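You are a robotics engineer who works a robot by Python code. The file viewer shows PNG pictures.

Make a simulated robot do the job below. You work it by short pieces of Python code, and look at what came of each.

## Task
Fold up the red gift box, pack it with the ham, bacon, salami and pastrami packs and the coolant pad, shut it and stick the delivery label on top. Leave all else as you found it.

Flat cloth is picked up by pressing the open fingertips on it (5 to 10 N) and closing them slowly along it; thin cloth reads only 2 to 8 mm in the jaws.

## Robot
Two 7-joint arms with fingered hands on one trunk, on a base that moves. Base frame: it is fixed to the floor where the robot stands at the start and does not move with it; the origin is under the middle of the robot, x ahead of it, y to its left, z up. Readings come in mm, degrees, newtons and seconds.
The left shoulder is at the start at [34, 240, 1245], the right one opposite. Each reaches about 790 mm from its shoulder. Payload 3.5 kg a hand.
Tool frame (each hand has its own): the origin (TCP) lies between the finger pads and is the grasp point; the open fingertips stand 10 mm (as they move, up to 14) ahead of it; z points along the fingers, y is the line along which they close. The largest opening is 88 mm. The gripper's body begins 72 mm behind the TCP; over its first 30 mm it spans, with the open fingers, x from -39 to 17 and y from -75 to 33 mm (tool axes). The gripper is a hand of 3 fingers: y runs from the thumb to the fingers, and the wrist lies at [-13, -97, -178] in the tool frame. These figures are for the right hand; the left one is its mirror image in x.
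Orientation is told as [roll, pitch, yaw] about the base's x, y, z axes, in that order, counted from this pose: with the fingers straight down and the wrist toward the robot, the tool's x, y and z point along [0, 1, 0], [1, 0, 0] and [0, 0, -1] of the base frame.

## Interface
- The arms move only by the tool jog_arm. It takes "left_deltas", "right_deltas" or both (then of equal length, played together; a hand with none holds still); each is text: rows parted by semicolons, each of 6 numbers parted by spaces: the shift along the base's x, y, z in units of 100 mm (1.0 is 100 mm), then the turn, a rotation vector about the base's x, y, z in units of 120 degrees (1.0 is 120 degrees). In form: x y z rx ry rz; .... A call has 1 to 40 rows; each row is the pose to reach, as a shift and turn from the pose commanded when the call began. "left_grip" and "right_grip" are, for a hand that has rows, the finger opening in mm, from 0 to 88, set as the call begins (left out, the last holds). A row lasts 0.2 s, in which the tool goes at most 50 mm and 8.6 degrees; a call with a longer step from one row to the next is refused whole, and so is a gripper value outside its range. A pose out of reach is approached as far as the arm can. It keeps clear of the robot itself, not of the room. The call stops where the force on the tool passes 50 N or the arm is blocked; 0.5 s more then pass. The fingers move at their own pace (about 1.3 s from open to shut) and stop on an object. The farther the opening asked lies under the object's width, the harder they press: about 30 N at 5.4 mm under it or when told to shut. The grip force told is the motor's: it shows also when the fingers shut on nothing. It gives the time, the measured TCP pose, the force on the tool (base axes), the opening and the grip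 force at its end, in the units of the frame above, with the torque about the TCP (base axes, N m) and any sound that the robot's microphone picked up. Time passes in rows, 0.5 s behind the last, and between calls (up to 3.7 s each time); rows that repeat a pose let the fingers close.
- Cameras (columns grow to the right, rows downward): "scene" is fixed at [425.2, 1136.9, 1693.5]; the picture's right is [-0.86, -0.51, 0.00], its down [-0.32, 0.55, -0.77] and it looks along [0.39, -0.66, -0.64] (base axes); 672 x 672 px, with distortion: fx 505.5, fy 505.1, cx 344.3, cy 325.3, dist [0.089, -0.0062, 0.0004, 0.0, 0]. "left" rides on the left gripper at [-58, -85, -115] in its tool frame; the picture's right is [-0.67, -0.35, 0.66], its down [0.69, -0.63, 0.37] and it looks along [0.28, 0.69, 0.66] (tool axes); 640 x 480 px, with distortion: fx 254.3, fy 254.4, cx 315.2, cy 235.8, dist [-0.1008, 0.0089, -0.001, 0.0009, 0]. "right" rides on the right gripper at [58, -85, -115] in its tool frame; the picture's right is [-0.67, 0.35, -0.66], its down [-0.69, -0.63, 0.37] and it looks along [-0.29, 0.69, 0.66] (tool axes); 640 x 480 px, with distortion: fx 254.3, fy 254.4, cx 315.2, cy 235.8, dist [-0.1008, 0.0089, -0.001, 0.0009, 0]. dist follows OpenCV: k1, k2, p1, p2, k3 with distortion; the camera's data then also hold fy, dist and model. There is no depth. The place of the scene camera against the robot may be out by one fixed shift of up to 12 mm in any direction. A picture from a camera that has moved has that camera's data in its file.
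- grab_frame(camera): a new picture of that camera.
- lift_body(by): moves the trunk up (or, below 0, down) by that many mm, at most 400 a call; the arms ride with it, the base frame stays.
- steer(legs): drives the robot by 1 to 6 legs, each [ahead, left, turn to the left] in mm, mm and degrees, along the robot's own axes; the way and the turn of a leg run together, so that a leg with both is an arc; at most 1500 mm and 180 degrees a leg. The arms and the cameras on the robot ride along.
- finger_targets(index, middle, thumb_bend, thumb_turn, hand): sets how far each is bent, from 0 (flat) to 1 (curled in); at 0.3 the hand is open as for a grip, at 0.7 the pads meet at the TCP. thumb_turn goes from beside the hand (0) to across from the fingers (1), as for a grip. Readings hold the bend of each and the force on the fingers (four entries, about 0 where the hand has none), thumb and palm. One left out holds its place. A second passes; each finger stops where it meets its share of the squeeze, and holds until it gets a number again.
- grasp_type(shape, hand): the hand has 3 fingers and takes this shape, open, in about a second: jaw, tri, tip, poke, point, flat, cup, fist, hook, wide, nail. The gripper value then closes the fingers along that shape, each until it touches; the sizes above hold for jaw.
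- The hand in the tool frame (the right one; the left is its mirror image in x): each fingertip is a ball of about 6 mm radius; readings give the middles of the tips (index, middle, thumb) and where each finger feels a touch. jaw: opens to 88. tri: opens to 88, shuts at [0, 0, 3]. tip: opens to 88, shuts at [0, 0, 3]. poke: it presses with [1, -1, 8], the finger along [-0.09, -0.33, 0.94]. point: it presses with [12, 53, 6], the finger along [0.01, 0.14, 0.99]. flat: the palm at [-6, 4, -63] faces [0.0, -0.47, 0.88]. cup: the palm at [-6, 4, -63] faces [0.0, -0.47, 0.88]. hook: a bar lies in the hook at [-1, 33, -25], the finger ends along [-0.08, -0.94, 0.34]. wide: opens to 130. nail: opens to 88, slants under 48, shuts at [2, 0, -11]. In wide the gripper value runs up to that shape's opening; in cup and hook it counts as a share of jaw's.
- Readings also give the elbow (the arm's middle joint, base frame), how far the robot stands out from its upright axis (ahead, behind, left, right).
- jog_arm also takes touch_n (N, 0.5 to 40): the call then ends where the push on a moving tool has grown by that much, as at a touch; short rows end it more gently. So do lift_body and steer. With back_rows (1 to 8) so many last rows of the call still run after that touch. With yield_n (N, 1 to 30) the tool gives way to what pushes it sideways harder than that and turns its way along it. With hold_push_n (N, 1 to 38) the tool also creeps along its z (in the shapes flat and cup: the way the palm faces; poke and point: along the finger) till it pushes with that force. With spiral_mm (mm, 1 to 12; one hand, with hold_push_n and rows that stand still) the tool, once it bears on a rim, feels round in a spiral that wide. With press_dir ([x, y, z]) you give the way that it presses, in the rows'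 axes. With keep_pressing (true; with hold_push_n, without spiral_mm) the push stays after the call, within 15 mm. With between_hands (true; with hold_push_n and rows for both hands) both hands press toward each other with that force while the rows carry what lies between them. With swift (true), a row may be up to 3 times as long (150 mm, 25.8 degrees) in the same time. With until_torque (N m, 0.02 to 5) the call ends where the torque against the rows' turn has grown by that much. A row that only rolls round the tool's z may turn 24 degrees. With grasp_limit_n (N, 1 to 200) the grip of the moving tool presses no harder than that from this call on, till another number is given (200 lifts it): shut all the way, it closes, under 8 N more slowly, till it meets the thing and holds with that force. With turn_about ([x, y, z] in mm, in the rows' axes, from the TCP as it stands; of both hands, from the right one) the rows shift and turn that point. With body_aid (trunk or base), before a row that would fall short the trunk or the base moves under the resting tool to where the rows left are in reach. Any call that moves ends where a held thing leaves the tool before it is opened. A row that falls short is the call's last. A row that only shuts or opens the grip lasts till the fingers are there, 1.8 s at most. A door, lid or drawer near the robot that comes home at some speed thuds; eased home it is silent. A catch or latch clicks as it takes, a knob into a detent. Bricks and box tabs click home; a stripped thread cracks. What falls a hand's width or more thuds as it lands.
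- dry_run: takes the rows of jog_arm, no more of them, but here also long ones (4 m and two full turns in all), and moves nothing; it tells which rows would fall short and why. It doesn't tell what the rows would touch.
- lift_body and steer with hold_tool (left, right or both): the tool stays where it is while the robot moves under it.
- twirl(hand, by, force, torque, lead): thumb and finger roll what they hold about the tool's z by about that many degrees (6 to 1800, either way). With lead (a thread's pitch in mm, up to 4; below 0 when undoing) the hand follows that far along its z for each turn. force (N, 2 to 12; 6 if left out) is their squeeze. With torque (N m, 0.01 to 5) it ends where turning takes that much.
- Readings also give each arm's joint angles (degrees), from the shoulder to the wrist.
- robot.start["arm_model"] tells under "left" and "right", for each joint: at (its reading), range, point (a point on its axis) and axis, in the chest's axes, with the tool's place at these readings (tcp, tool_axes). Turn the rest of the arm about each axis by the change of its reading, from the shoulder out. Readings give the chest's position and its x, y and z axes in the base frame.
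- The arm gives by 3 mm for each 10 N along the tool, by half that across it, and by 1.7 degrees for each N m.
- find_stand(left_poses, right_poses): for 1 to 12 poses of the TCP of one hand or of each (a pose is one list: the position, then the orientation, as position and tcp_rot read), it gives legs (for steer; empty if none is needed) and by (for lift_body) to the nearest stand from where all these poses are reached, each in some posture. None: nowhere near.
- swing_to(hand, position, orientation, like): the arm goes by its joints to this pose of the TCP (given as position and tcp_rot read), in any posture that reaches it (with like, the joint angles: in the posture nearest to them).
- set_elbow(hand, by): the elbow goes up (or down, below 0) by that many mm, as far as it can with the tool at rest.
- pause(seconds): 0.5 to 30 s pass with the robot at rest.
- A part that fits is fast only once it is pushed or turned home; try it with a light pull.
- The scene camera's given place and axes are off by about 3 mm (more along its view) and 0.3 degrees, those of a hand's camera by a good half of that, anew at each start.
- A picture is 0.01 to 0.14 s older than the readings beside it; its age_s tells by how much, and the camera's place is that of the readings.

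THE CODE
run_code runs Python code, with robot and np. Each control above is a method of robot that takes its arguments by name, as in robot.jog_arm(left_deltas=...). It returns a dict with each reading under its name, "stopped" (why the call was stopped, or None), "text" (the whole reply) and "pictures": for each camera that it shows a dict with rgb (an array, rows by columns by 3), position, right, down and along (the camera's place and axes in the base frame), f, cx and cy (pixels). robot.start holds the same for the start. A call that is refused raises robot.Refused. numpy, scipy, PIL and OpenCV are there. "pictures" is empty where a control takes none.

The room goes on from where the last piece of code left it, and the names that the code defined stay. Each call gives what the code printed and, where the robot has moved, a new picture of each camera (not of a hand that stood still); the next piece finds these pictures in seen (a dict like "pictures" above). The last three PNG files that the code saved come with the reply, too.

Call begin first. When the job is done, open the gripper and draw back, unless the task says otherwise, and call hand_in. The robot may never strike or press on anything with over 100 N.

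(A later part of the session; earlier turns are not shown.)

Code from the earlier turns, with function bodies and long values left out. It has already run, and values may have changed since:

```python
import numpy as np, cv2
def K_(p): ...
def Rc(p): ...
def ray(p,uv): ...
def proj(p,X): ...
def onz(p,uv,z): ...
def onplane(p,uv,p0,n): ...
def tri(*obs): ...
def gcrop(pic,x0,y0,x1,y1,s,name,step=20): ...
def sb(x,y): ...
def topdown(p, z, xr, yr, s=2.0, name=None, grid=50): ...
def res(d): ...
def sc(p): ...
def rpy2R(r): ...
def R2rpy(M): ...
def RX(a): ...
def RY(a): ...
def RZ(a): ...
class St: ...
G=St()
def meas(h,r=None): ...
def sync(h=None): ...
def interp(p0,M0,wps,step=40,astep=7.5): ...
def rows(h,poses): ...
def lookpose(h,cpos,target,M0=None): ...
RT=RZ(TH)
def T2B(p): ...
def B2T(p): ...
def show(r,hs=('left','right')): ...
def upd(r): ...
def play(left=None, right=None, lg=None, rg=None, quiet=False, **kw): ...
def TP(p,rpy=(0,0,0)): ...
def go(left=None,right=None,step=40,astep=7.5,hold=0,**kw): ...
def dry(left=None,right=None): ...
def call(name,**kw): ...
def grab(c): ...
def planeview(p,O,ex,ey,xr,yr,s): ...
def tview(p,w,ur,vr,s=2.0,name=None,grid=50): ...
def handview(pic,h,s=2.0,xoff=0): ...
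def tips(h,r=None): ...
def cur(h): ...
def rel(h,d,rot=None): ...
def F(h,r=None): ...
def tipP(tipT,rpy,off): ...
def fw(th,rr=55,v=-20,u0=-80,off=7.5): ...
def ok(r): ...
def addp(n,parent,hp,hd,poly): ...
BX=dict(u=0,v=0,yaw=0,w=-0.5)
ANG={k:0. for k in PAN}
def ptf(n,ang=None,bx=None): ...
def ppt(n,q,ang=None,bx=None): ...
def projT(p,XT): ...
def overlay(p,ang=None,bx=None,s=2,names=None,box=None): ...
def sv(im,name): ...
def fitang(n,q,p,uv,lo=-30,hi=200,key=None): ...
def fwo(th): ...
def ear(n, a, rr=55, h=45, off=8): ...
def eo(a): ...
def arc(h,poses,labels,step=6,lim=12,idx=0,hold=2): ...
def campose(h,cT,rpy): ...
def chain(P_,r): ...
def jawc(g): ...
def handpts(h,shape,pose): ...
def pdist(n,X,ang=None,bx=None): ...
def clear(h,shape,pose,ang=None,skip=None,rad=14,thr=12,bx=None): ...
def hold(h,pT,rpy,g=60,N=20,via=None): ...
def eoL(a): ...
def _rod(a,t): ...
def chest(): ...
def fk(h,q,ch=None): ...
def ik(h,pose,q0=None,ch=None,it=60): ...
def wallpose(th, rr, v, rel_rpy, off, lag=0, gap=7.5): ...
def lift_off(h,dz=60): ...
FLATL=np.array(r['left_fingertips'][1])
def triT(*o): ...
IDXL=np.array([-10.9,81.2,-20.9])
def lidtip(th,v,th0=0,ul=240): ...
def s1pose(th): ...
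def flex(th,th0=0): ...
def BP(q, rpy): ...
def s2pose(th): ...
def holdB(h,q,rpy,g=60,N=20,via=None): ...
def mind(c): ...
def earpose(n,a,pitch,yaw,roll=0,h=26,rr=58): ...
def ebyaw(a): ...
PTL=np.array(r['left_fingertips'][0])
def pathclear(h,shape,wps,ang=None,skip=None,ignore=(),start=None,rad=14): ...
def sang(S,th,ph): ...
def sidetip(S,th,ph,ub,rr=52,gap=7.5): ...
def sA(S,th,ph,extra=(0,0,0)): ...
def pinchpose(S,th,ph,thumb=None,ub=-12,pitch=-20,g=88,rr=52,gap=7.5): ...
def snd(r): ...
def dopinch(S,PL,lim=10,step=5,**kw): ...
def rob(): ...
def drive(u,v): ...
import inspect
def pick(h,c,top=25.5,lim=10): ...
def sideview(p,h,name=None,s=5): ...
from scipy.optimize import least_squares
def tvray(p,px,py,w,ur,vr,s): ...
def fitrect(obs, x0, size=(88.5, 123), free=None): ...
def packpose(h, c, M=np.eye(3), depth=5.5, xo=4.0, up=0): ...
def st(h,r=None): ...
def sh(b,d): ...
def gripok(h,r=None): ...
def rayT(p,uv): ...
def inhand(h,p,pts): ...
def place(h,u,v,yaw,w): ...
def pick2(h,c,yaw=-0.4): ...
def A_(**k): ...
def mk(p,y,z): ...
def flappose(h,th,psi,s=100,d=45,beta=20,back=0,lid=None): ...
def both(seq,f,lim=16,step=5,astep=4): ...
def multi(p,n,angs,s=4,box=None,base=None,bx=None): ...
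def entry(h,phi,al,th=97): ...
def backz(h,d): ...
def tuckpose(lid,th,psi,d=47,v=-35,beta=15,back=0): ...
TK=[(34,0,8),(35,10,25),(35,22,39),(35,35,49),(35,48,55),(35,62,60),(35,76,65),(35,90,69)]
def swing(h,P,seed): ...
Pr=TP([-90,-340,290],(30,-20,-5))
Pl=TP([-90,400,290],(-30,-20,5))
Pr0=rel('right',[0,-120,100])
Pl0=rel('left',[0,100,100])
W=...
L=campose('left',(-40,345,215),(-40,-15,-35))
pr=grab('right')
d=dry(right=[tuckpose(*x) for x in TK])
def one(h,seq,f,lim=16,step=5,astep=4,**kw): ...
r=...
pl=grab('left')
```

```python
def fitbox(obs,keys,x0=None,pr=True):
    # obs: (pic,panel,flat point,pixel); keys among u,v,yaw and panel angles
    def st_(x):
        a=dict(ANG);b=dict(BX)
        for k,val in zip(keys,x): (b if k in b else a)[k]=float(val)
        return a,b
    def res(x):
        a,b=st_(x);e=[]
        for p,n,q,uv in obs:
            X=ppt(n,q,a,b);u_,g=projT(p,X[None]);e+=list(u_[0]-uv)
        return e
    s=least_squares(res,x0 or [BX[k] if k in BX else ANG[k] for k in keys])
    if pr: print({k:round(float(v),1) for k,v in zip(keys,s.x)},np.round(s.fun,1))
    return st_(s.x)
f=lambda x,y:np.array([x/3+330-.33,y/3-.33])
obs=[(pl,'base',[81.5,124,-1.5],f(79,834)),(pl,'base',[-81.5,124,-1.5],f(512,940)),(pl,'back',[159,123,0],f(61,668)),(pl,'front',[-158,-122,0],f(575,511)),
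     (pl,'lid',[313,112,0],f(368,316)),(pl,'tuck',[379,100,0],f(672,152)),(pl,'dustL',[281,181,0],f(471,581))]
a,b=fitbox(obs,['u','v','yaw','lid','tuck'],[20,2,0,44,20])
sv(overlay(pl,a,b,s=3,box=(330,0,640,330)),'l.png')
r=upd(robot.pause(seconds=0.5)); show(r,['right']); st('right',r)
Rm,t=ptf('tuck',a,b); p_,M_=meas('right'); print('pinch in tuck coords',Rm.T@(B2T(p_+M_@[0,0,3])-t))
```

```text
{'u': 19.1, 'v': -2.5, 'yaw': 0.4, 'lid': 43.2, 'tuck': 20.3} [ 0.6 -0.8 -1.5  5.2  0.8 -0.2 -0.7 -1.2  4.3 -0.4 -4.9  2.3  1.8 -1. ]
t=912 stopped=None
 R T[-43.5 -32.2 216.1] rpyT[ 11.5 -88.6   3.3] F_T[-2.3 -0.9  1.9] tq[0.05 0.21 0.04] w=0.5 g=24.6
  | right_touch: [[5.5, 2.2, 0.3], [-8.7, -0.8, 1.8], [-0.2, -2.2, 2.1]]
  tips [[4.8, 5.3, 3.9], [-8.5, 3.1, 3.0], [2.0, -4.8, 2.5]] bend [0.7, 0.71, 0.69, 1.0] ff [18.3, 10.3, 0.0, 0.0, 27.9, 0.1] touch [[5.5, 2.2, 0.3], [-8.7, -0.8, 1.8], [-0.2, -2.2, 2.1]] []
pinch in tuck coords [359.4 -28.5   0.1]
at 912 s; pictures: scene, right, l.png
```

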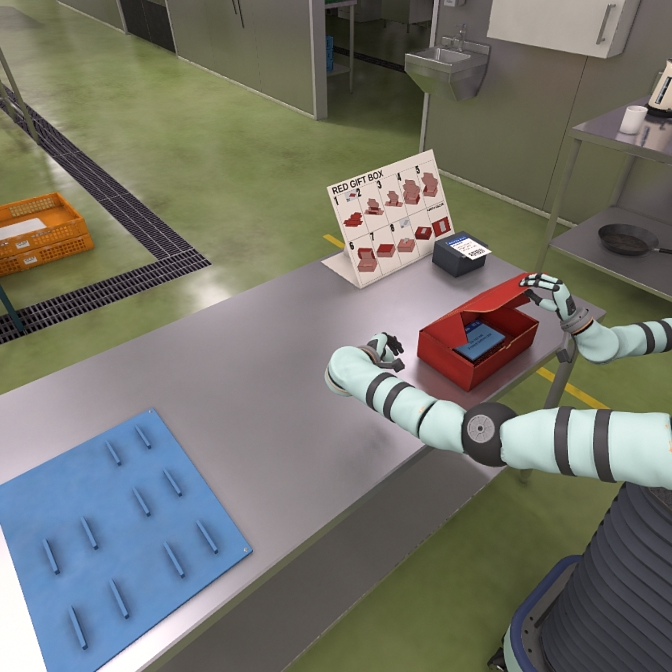

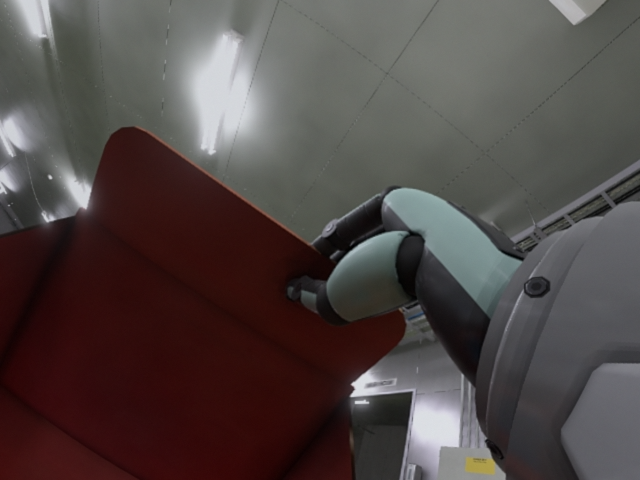

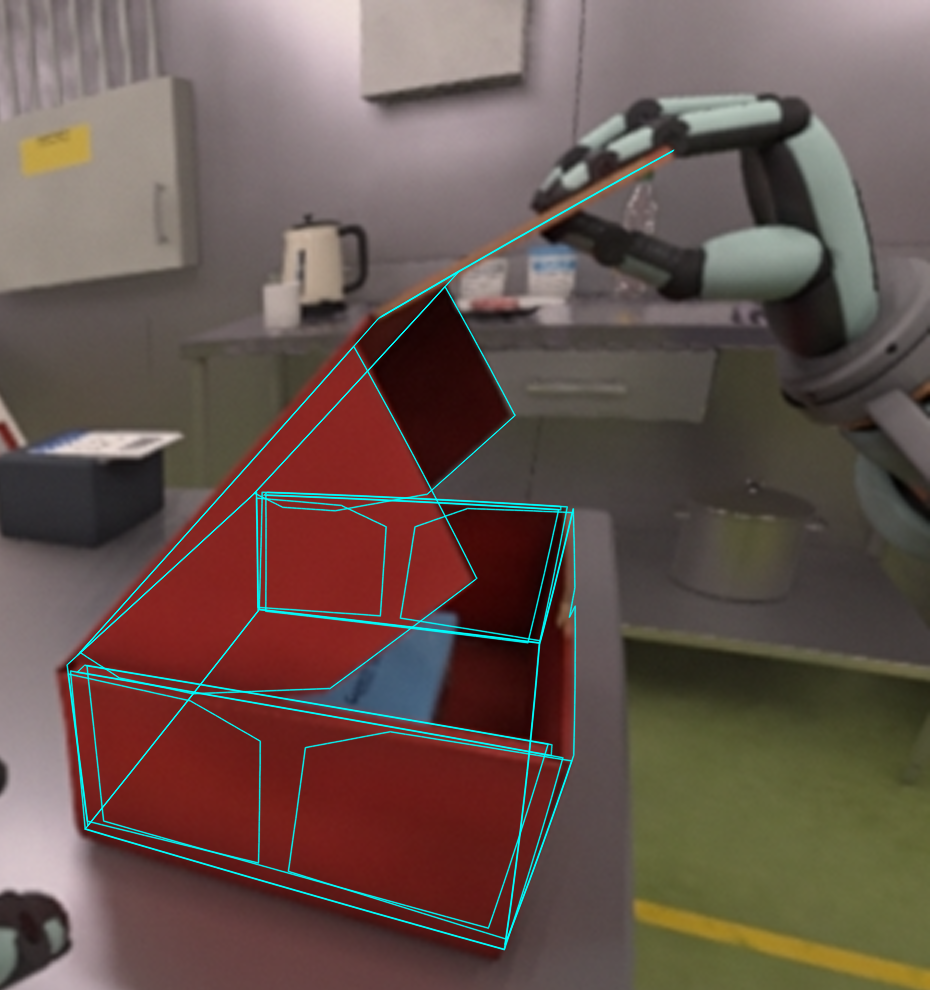

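```python
BX.update(u=20.5,v=2.5,yaw=0.2); ANG.update(lid=43,tuck=20)
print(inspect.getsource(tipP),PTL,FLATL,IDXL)
import itertools
res=[]
tip=np.array([BX['u']+81.5+2+6,25,60])
for shape,off in (('point',PTL),('flatT',FLATL)):
  for yaw in range(-130,-39,10):
    for pitch in range(-50,51,10):
      for roll in range(-60,41,10):
        P=tipP(tip,(roll,pitch,yaw),off)
        wr=B2T(P[0]+P[1]@[13,-97,-178])
        X,Rr,Qt=handpts('left',shape,P)
        offm=np.array(off)*[-1,1,1]
        m=np.linalg.norm(Qt-offm,axis=1)>22
        cl=99
        for lid in (33,43):
            a=A_(lid=lid,tuck=20)
            for n in ('lid','back','sideL','dustL','tuck'):
                cl=min(cl,(pdist(n,X[m],a,None)-Rr[m]).min())
            if cl<2:break
        cl=min(cl,(X[:,2]-Rr).min()+2)
        if cl>2: res.append((np.linalg.norm(wr-[-536,283,423]),cl,shape,(roll,pitch,yaw),wr.round()))
res.sort(key=lambda x:x[0])
for x in res[:14]: print(x)
print([x for x in res if x[1]>6][:6])
```

```text
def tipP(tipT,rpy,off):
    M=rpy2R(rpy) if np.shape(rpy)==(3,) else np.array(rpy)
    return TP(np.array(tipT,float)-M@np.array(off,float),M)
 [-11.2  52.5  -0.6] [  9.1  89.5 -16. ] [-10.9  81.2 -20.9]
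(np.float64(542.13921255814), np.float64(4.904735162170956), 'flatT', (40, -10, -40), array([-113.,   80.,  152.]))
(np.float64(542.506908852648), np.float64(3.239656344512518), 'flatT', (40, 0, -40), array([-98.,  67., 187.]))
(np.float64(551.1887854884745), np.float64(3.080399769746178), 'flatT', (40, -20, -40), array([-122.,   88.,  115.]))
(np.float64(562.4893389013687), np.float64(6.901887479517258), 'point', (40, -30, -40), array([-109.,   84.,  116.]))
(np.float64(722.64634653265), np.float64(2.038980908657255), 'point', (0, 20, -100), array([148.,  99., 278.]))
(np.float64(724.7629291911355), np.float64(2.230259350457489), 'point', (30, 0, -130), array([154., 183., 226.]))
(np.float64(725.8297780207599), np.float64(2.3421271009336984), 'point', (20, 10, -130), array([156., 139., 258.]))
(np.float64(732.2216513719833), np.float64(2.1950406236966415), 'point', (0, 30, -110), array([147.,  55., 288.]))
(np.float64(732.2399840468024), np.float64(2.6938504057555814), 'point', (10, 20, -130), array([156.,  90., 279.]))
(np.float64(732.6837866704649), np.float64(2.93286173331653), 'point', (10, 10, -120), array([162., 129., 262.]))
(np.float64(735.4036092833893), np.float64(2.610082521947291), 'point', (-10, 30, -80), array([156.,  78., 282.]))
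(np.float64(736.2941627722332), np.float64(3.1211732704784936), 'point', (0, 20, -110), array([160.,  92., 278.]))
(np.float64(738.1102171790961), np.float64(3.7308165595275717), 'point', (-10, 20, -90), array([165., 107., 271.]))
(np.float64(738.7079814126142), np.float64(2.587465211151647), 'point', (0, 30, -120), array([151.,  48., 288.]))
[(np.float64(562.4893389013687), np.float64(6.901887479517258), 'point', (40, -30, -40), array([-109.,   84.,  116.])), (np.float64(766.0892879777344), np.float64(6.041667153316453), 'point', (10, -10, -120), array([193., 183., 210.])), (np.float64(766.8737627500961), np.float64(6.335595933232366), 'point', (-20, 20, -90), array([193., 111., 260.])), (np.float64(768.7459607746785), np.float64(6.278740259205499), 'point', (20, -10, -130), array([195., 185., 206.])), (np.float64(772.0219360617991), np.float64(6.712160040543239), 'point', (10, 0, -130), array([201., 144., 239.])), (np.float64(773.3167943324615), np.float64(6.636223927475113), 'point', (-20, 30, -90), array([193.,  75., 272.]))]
at 912 s; pictures: none, as the robot has not moved
```

```python
STATES=[A_(lid=43,tuck=20),A_(lid=36,tuck=35),A_(lid=36,tuck=65),A_(lid=36,tuck=92),A_(lid=46,tuck=60)]
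res=[]
for uu in (-58,-52,-46,-40):
  for a1 in (10,20,30,40):      # lean toward the robot
    for a2 in (0,10,18):        # lean outward
        Pp=ppt('base',[uu,118.7,0])*[1,1,0]+[0,0,68]
        M=RY(-a1)@RX(-a2)@rpy2R((0,0,-90))
        P=TP(Pp-3*M[:,2],M)
        cl=99;who=None
        for g in (10,30):
            X,Rr,Qt=handpts('left',g,P)
            for a in STATES:
                for n in ('lid','tuck','dustL','front'):
                    dd=(pdist(n,X,a,None)-Rr).min()
                    if dd<cl: cl=dd;who=n
        q,e,el,wr=ik('left',P)
        res.append((round(cl,1),who,uu,a1,a2,round(e,1),wr.round()))
res.sort(key=lambda x:-x[0])
for x in res[:10]: print(x)
```

```text
(np.float64(12.5), 'front', -46, 30, 0, np.float64(0.1), array([-105.,  218.,  231.]))
(np.float64(11.4), 'dustL', -40, 40, 0, np.float64(0.0), array([-126.,  218.,  215.]))
(np.float64(11.2), 'dustL', -40, 40, 10, np.float64(0.0), array([-114.,  248.,  200.]))
(np.float64(10.6), 'dustL', -46, 30, 10, np.float64(0.2), array([-96., 248., 214.]))
(np.float64(10.1), 'dustL', -40, 30, 0, np.float64(0.1), array([-99., 218., 231.]))
(np.float64(9.2), 'tuck', -52, 20, 0, np.float64(0.3), array([-82., 218., 242.]))
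(np.float64(9.0), 'dustL', -52, 20, 10, np.float64(0.0), array([-75., 248., 224.]))
(np.float64(8.8), 'dustL', -40, 40, 18, np.float64(0.0), array([-102.,  269.,  185.]))
(np.float64(8.2), 'front', -52, 30, 18, np.float64(0.1), array([-92., 269., 197.]))
(np.float64(7.8), 'front', -52, 30, 10, np.float64(0.0), array([-102.,  248.,  214.]))
at 912 s; pictures: none, as the robot has not moved
```

```python
def wallpose(back=0,w=68):
    Pp=ppt('base',[-45,118.7,0])*[1,1,0]+[0,0,w]
    M=RY(-32)@RX(-5)@rpy2R((0,0,-90))
    return TP(Pp-(3+back)*M[:,2]+[0,0,0],M)
up=lambda P,d:(P[0]+RT@np.array(d,float),P[1])
Wl=[up(wallpose(45),[-10,90,20]),wallpose(45)]
print(pathclear('left',30,Wl+[wallpose(0)],ignore=('sideL','spL','inL','efL')))
d=dry(left=Wl+[wallpose(0)])
if 'every row' in d['text']:
    r=go(left=Wl,lg=30,hold=2)
    pl=grab('left'); sv(overlay(pl,s=2),'l.png')
```

```text
(11, 'dustL', (-9, 21, 3), 12)
every row is in reach
t=916 stopped=None
 L T[-49.9 125.9 106.7] rpyT[ 32.   -4.4 -92.9] F_T[-0.3  0.1 -0.2] tq[ 0.01 -0.02 -0.01] w=29.4 g=0.1
  | right_touch: [[6.0, 2.3, 0.9], [-8.2, 0.3, 2.4], [-0.4, -2.2, 3.2]]
at 916 s; pictures: scene, left, l.png
```

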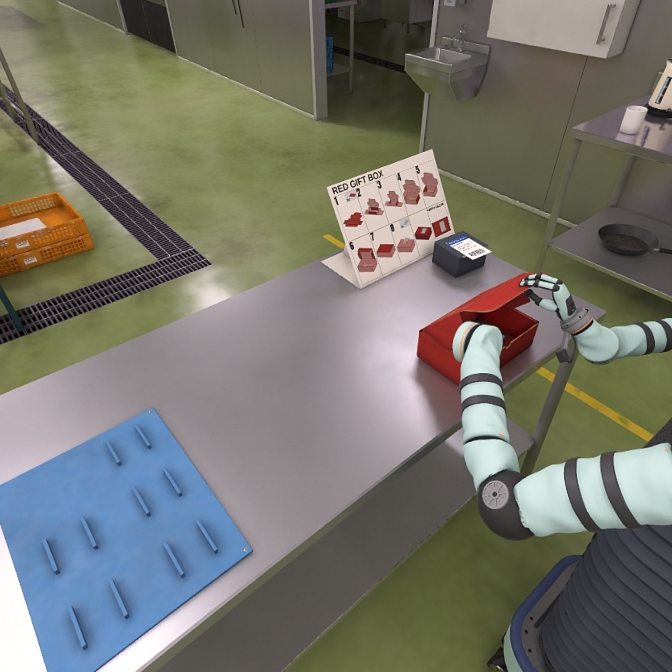

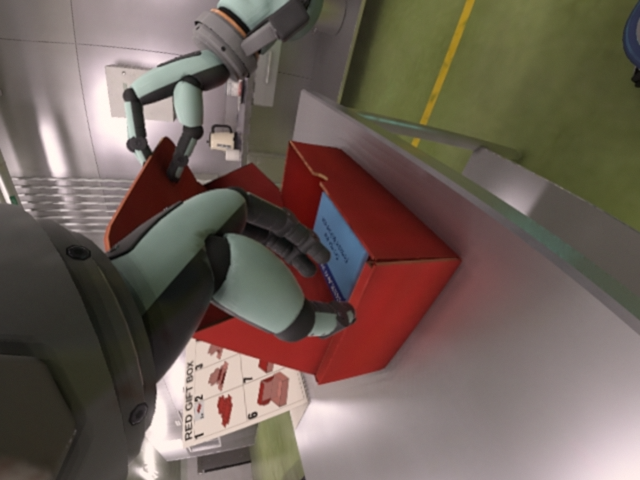

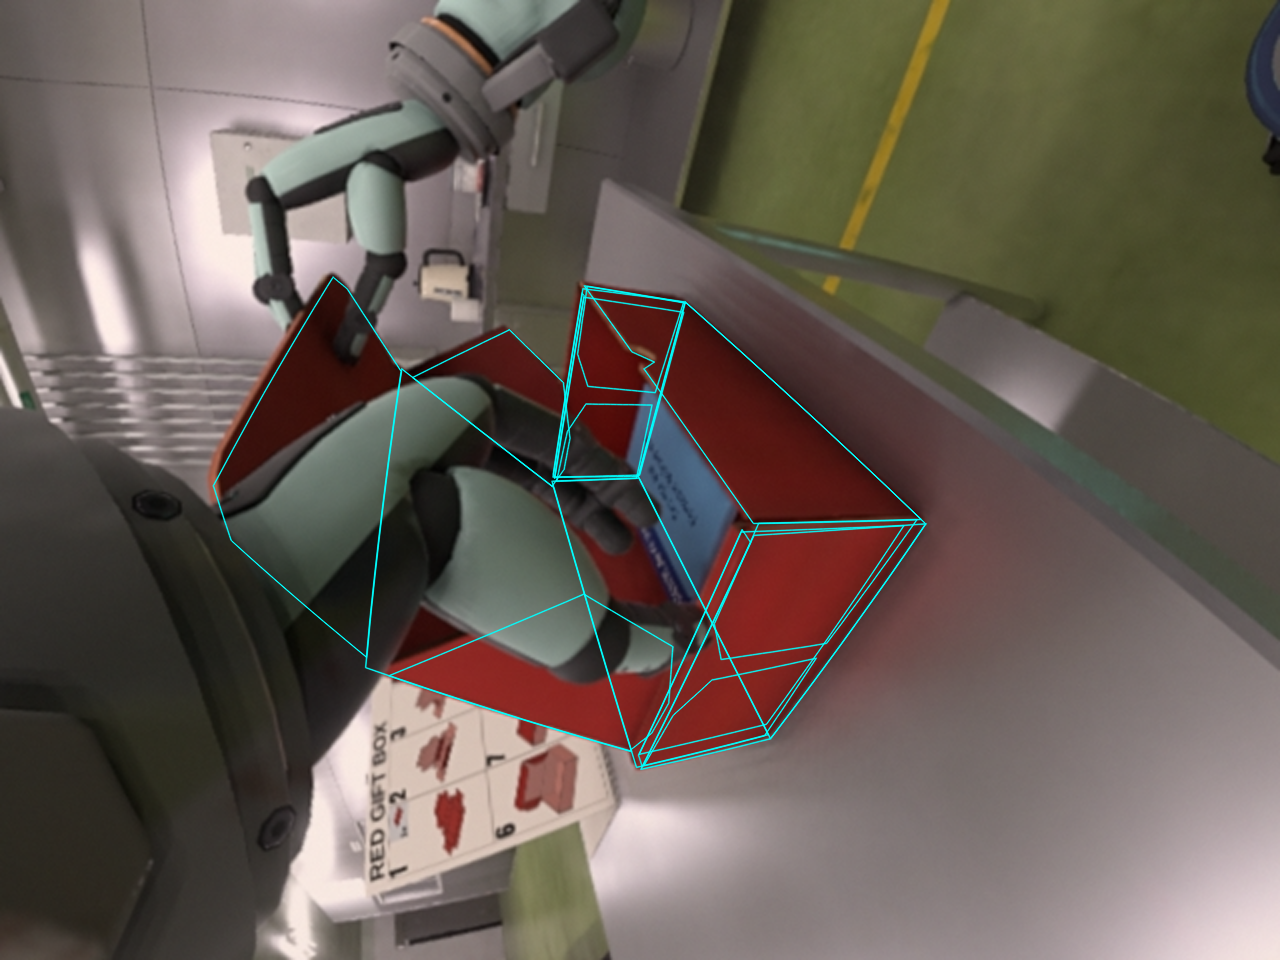

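```python
BX.update(u=21.5,v=2.0,yaw=0.0)
r=go(left=wallpose(0),step=8,touch_n=3,hold=1)
if ok(r):
    r=go(left=G.cmd['left'],lg=0,hold=7,grasp_limit_n=25); st('left',r)
    r=go(left=rel('left',[0,0,-2.5]),step=1,hold=3); st('left',r)
```

```text
t=918 stopped=None
 L T[-23.8 122.1  69.6] rpyT[ 31.9  -4.4 -92.9] F_T[-0.4  0.7  0.6] tq[-0.02  0.03  0.02] w=29.4 g=0.1
  | right_touch: [[4.9, 1.9, 1.2], [-7.3, 0.3, 2.3], [0.2, -1.3, 3.0]]
t=922 stopped=None
 L T[-23.8 122.1  69.7] rpyT[ 31.8  -4.2 -92.9] F_T[ 0.6 -0.7  0.3] tq[-0.    0.01  0.01] w=3.6 g=24.7
  | left_touch: [[-3.9, 2.7, 4.0], [7.6, 2.6, 3.6], [-0.3, -7.0, 2.5]]
  | right_touch: [[5.5, 0.9, 1.0], [-7.9, -0.1, 1.8], [0.7, -3.8, 2.3]]
  tips [[-4.0, 6.3, 2.7], [8.1, 6.9, 3.1], [0.1, -9.5, 1.5]] bend [0.7, 0.7, 0.66, 1.0] ff [14.1, 9.2, 0.0, 0.0, 22.5, 0.0] touch [[-3.9, 2.7, 4.0], [7.6, 2.6, 3.6], [-0.3, -7.0, 2.5]] []
t=923 stopped=None
 L T[-24.5 120.6  69.3] rpyT[ 31.9  -4.4 -92.7] F_T[0.6 1.1 2.9] tq[ 0.02 -0.    0.01] w=3.4 g=25.4
  | left_touch: [[-3.9, 2.6, 2.8], [8.8, 3.3, 2.8], [1.3, -6.4, 2.1]]
  | right_touch: [[4.8, 1.6, 1.1], [-8.3, 0.2, 2.0], [0.2, -2.9, 3.4]]
  tips [[-4.0, 6.3, 2.7], [9.5, 5.4, 3.6], [1.1, -9.6, 1.4]] bend [0.7, 0.7, 0.66, 1.0] ff [14.0, 10.2, 0.2, 0.0, 24.3, 0.0] touch [[-3.9, 2.6, 2.8], [8.8, 3.3, 2.8], [1.3, -6.4, 2.1]] []
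at 923 s; pictures: scene, left
```

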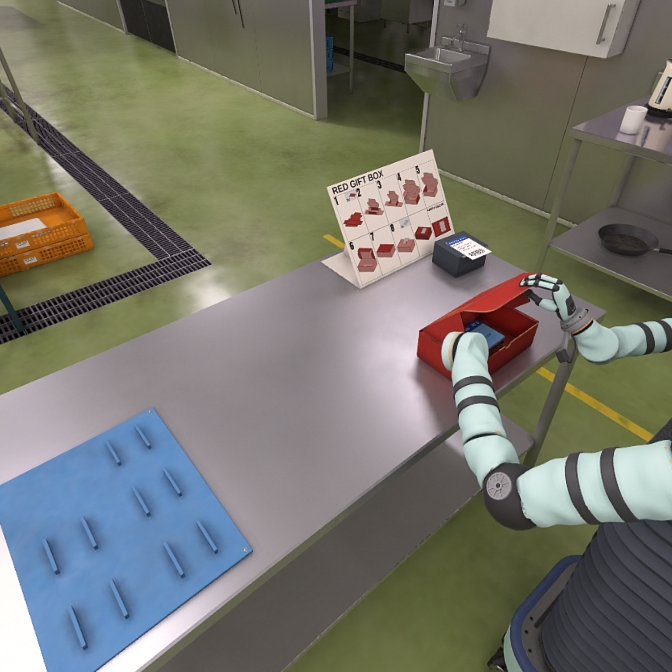

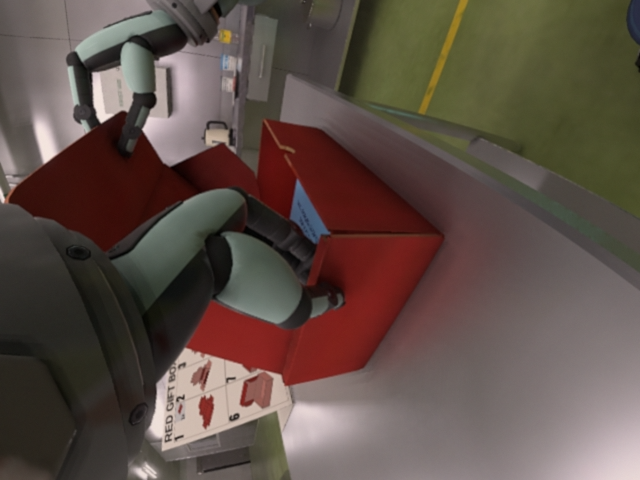

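```python
r=go(left=rel('left',[0,0,-3]),step=1,hold=2,quiet=True); print(F('left'))
tp=lambda lid,th,psi: tuckpose(lid,th,psi,d=46.5,v=-34)
print(B2T(tp(43,20,50)[0]),R2rpy(RT.T@tp(43,20,50)[1]),cur('right')[0])
print(one('right',[(42,22,52),(39,27,56),(37,34,59),(36,42,60),(36,52,61)],tp)); print(F('left'))
pl=grab('left'); sv(overlay(pl,A_(lid=36,tuck=52),s=2),'l.png')
```

```text
[-1.2 -0.1  8.7]
[-40.6 -32.8 218.9] [-165.  -89. -180.] [-40.9 -33.2 216.3]
(42, 22, 52) F [-0.1  0.5 -0.5] w 0.7 [17.2, 10.9, 0.0, 0.0, 29.7, 0.0]  []
(39, 27, 56) F [-0.2 -0.7  0.4] w 0.6 [17.6, 11.0, 0.0, 0.0, 30.0, 0.1]  []
(37, 34, 59) F [-1.7 -0.1  0.7] w 0.6 [17.4, 11.5, 0.0, 0.0, 29.3, 0.1]  []
(36, 42, 60) F [-4.2  0.2  4.7] w 0.8 [16.2, 12.5, 0.0, 0.0, 26.1, 0.0]  []
(36, 52, 61) F [-5.2 -0.9  6.2] w 1.3 [15.8, 13.0, 0.1, 0.0, 24.4, 0.0]  []
True
[0.1 0.1 6. ]
at 928 s; pictures: scene, right, l.png
```

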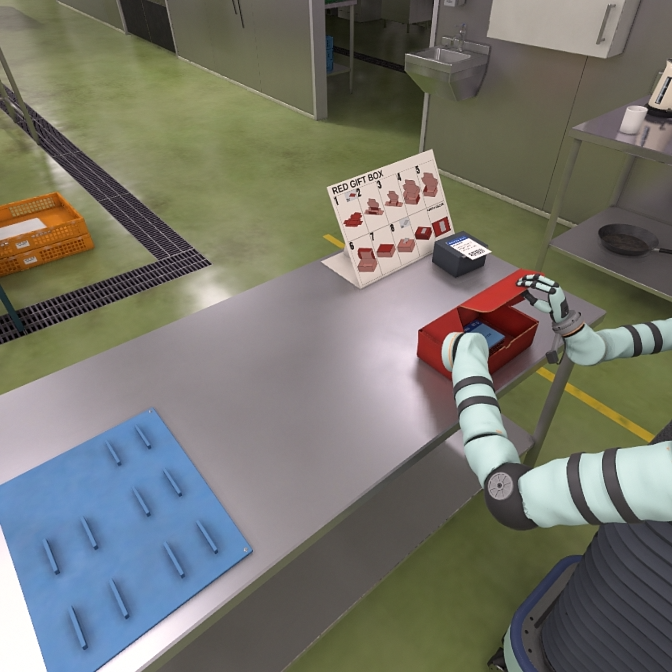

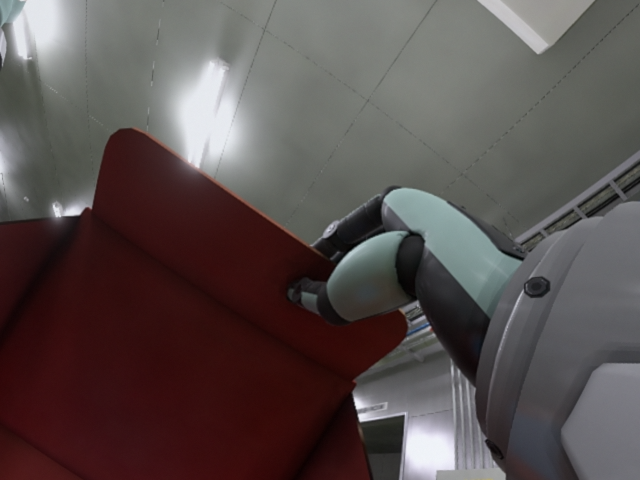

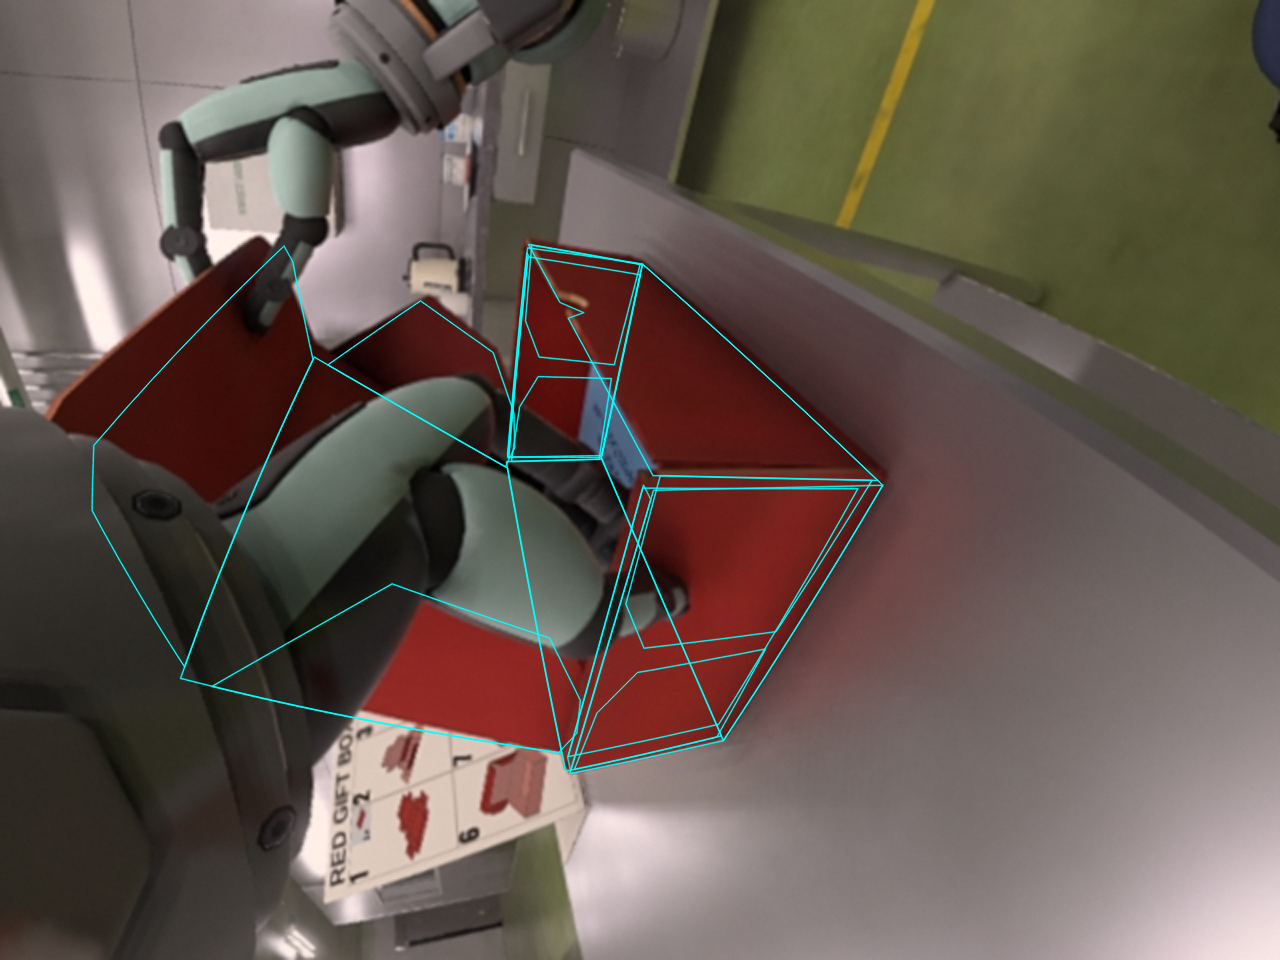

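```python
g_=one('right',[(36,62,62),(36,72,64)],tp); print(F('left'))
if g_:
    g_=one('right',[(36,82,67),(36,92,69)],tp,grasp_limit_n=14); print(F('left'))
show(G.last,['right']); print(B2T(G.last['right_elbow']))
pl=grab('left'); sv(multi(pl,['lid','tuck'],[dict(lid=37,tuck=x) for x in (75,83,91)],s=3,box=(0,0,400,400)),'l.png')
```

```text
(36, 62, 62) F [-3.3 -2.   4.6] w 1.1 [14.5, 12.7, 0.1, 0.1, 23.7, 0.0]  []
(36, 72, 64) F [-6.  -3.   5.9] w 1.1 [14.7, 12.8, 0.0, 0.0, 22.7, 0.0]  []
[2.  0.7 6. ]
(36, 82, 67) F [-4.  -5.   4.6] w 0.8 [7.9, 9.2, 0.1, 0.1, 13.0, 0.0]  []
(36, 92, 69) F [-4.7 -2.6  5.1] w 1.3 [9.4, 8.1, 0.0, 0.1, 12.6, 0.0]  []
[3.  2.6 6.5]
t=932 stopped=None
 R T[-25.7 -33.7 181.1] rpyT[-163.5  -76.9  178.7] F_T[-4.7 -2.6  5.1] tq[-0.01 -0.04 -0.02] w=1.3 g=14.5
  | left_touch: [[-4.7, 4.7, 2.9], [9.5, 1.7, 1.9], [0.5, -7.4, 2.1]]
  | right_touch: [[2.9, 0.8, 2.1], [-10.1, -0.2, 3.1], [-0.5, -1.8, 2.4]]
[-362.  -270.9  165. ]
at 932 s; pictures: scene, right, l.png
```

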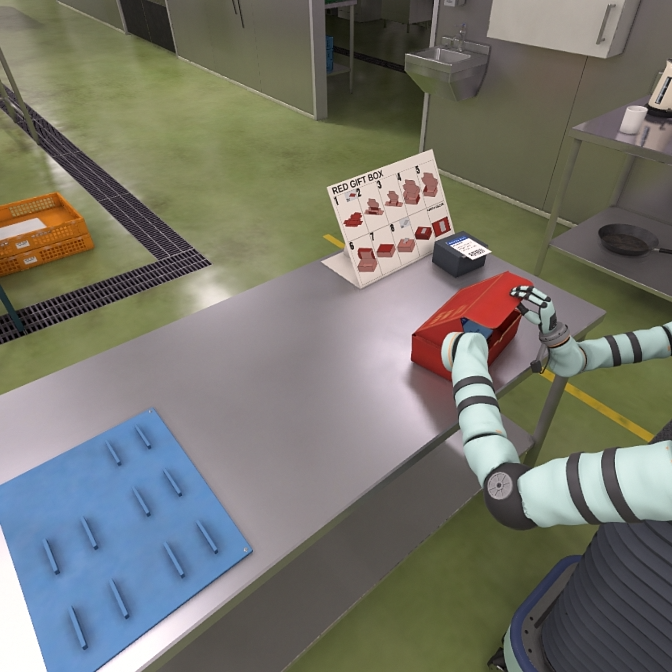

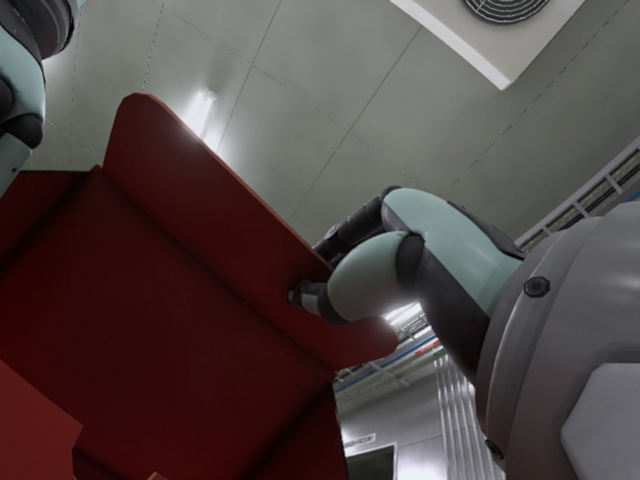

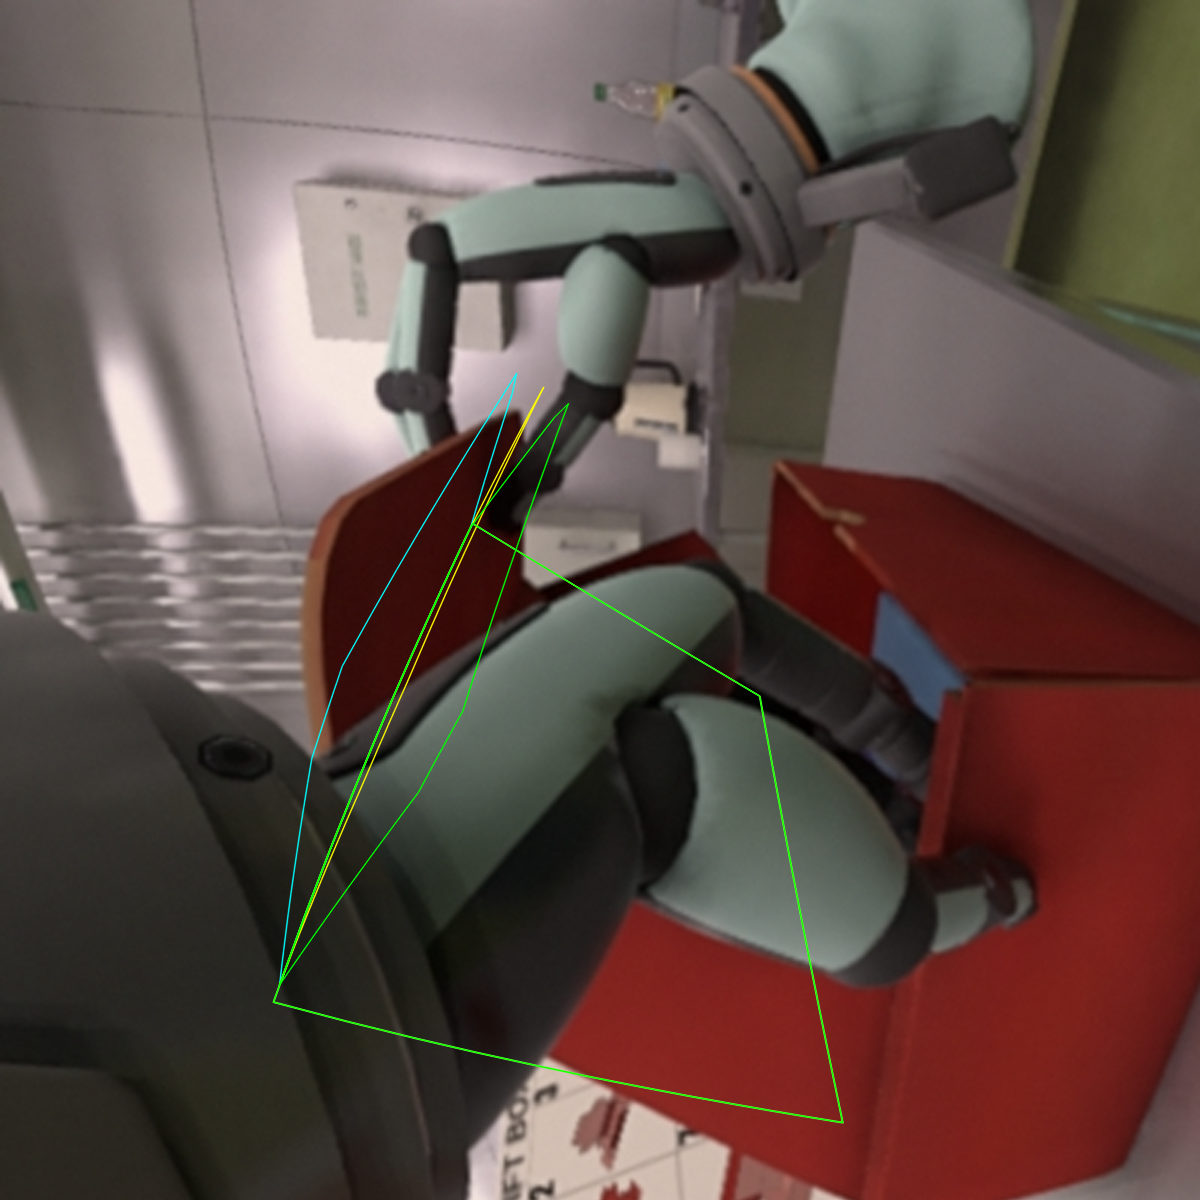

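```python
pr=grab('right'); ps=grab('scene')
gcrop(ps,395,255,565,400,6,'s.png',step=10); gcrop(pl,80,100,480,420,3,'l.png'); gcrop(pr,0,60,440,480,3,'r.png')
```

```text
at 932 s; pictures: s.png, l.png, r.png
```

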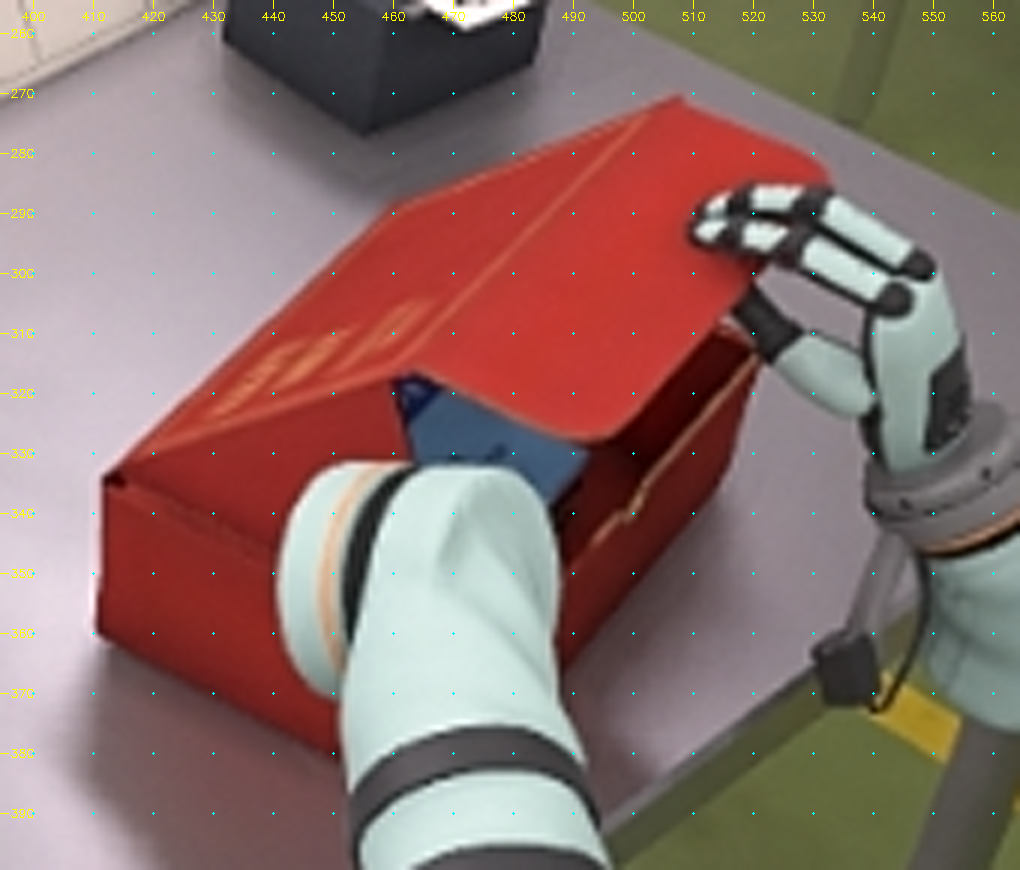

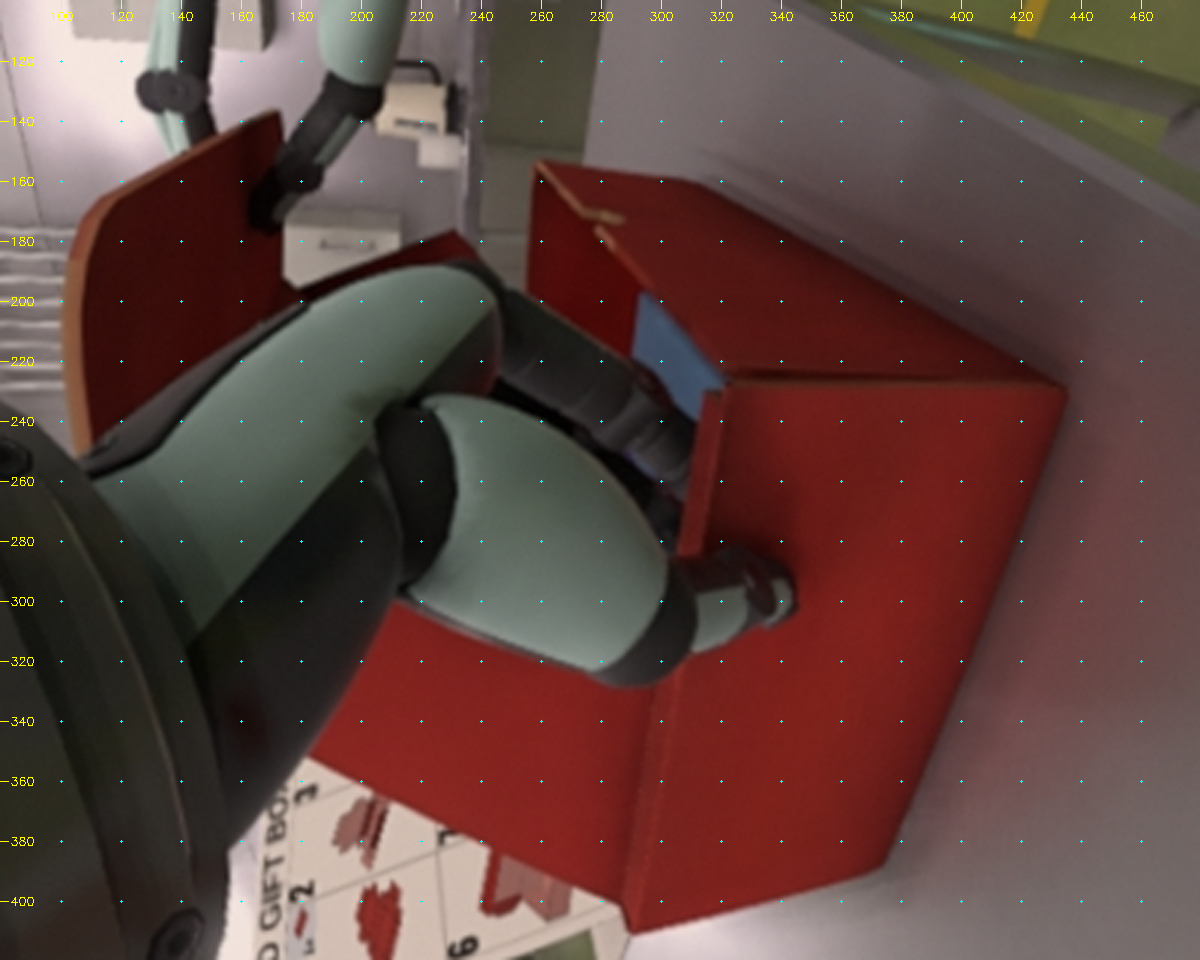

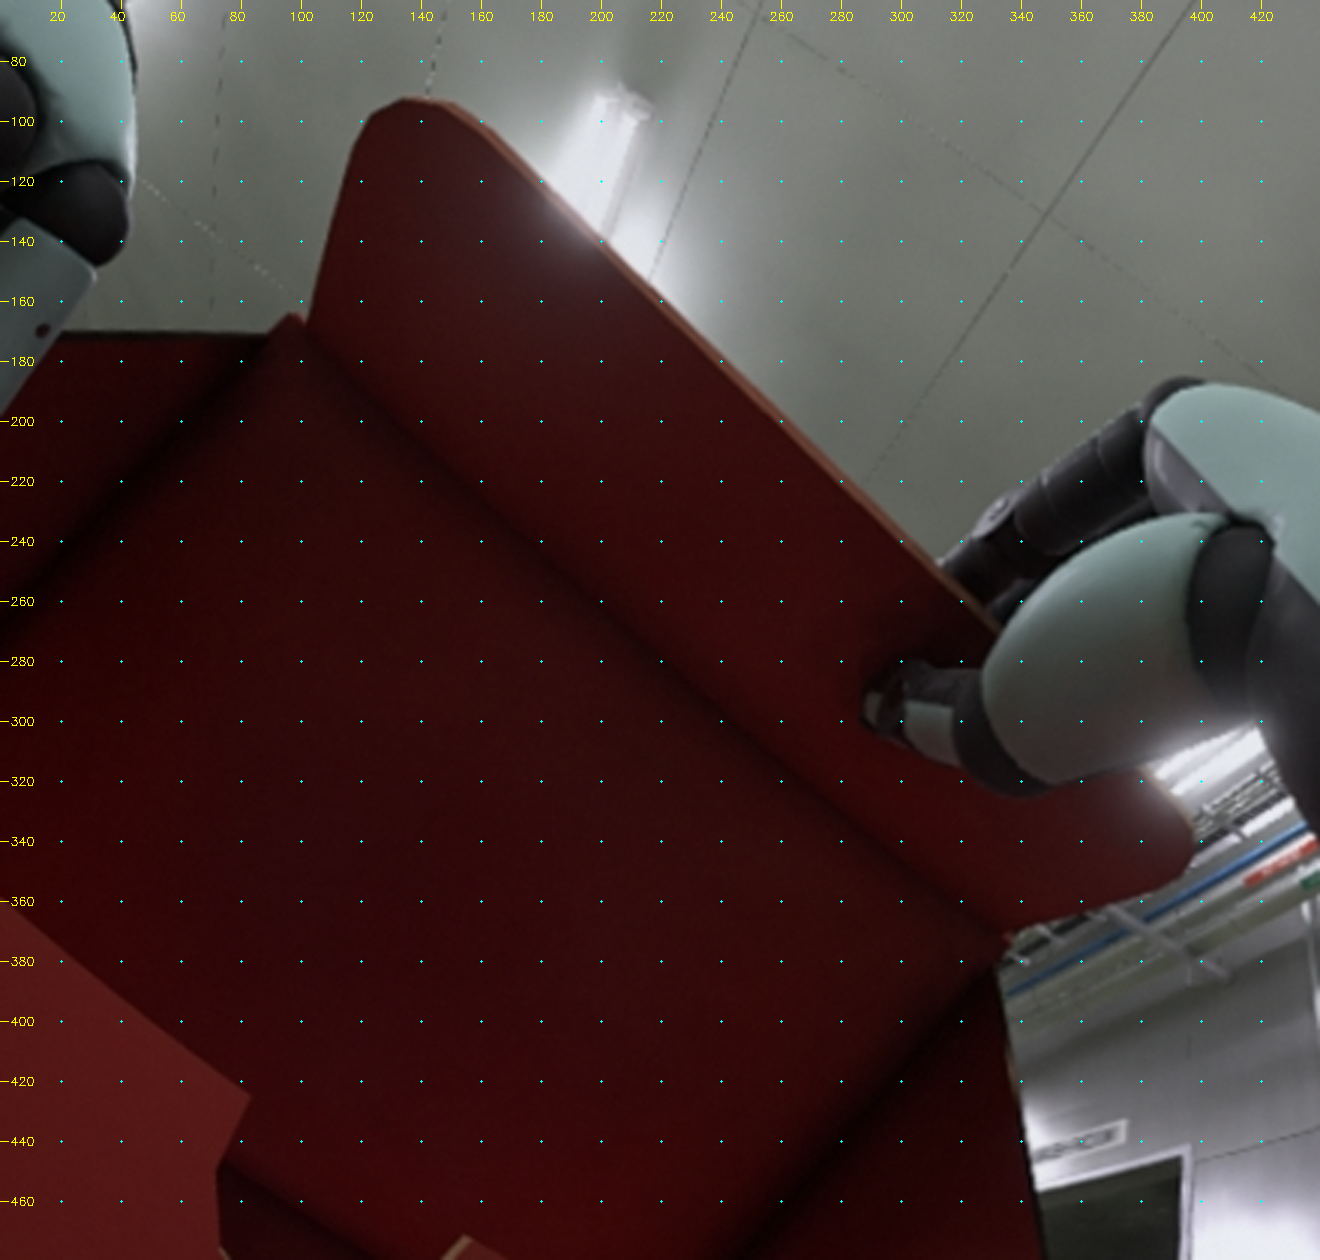

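```python
obs=[(pl,'base',[-81.5,123,-1.5],(435,229)),(pl,'base',[81.5,123,-1.5],(374,390)),(pl,'base',[-81.5,-123,-1.5],(311,160)),(pl,'front',[-158,-121,0],(259,154)),
     (pl,'dustR',[281,-181,0],(231.5,177)),(pr,'lid',[313,112,0],(96,165)),(pr,'lid',[313,-112,0],(338,374)),(pr,'tuck',[378,101,0],(128,95)),(pr,'tuck',[378,-101,0],(397,342)),
     (ps,'base',[81.5,123,-1.5],(410.5,360)),(ps,'lid',[313,112,0],(463,316)),(ps,'lid',[313,-112,0],(507.5,271)),(ps,'tuck',[378,101,0],(494,328))]
a,b=fitbox(obs,['u','v','yaw','lid','tuck'],[35,10,9,42,65])
Rm,t=ptf('tuck',a,b); p_,M_=meas('right'); print('pinch in tuck coords',Rm.T@(B2T(p_+M_@[0,0,3])-t))
sv(np.hstack([overlay(pl,a,b,s=2,box=(60,60,500,480)),overlay(pr,a,b,s=2,box=(0,60,440,480))]),'lr.png')
```

```text
{'u': 43.8, 'v': 13.6, 'yaw': 10.8, 'lid': 48.7, 'tuck': 48.6} [ 2.9  3.4 -0.4  1.2  3.3  0.8  0.5  0.7  1.  -1.2  2.7  0.3 -0.9 -1.8  2.7 -1.6  0.9  3.6 -0.8 -1.   0.1  0.1  2.  -0.2 -1.   0.2]
pinch in tuck coords [357.6 -33.2  -2.6]
at 932 s; pictures: lr.png
```

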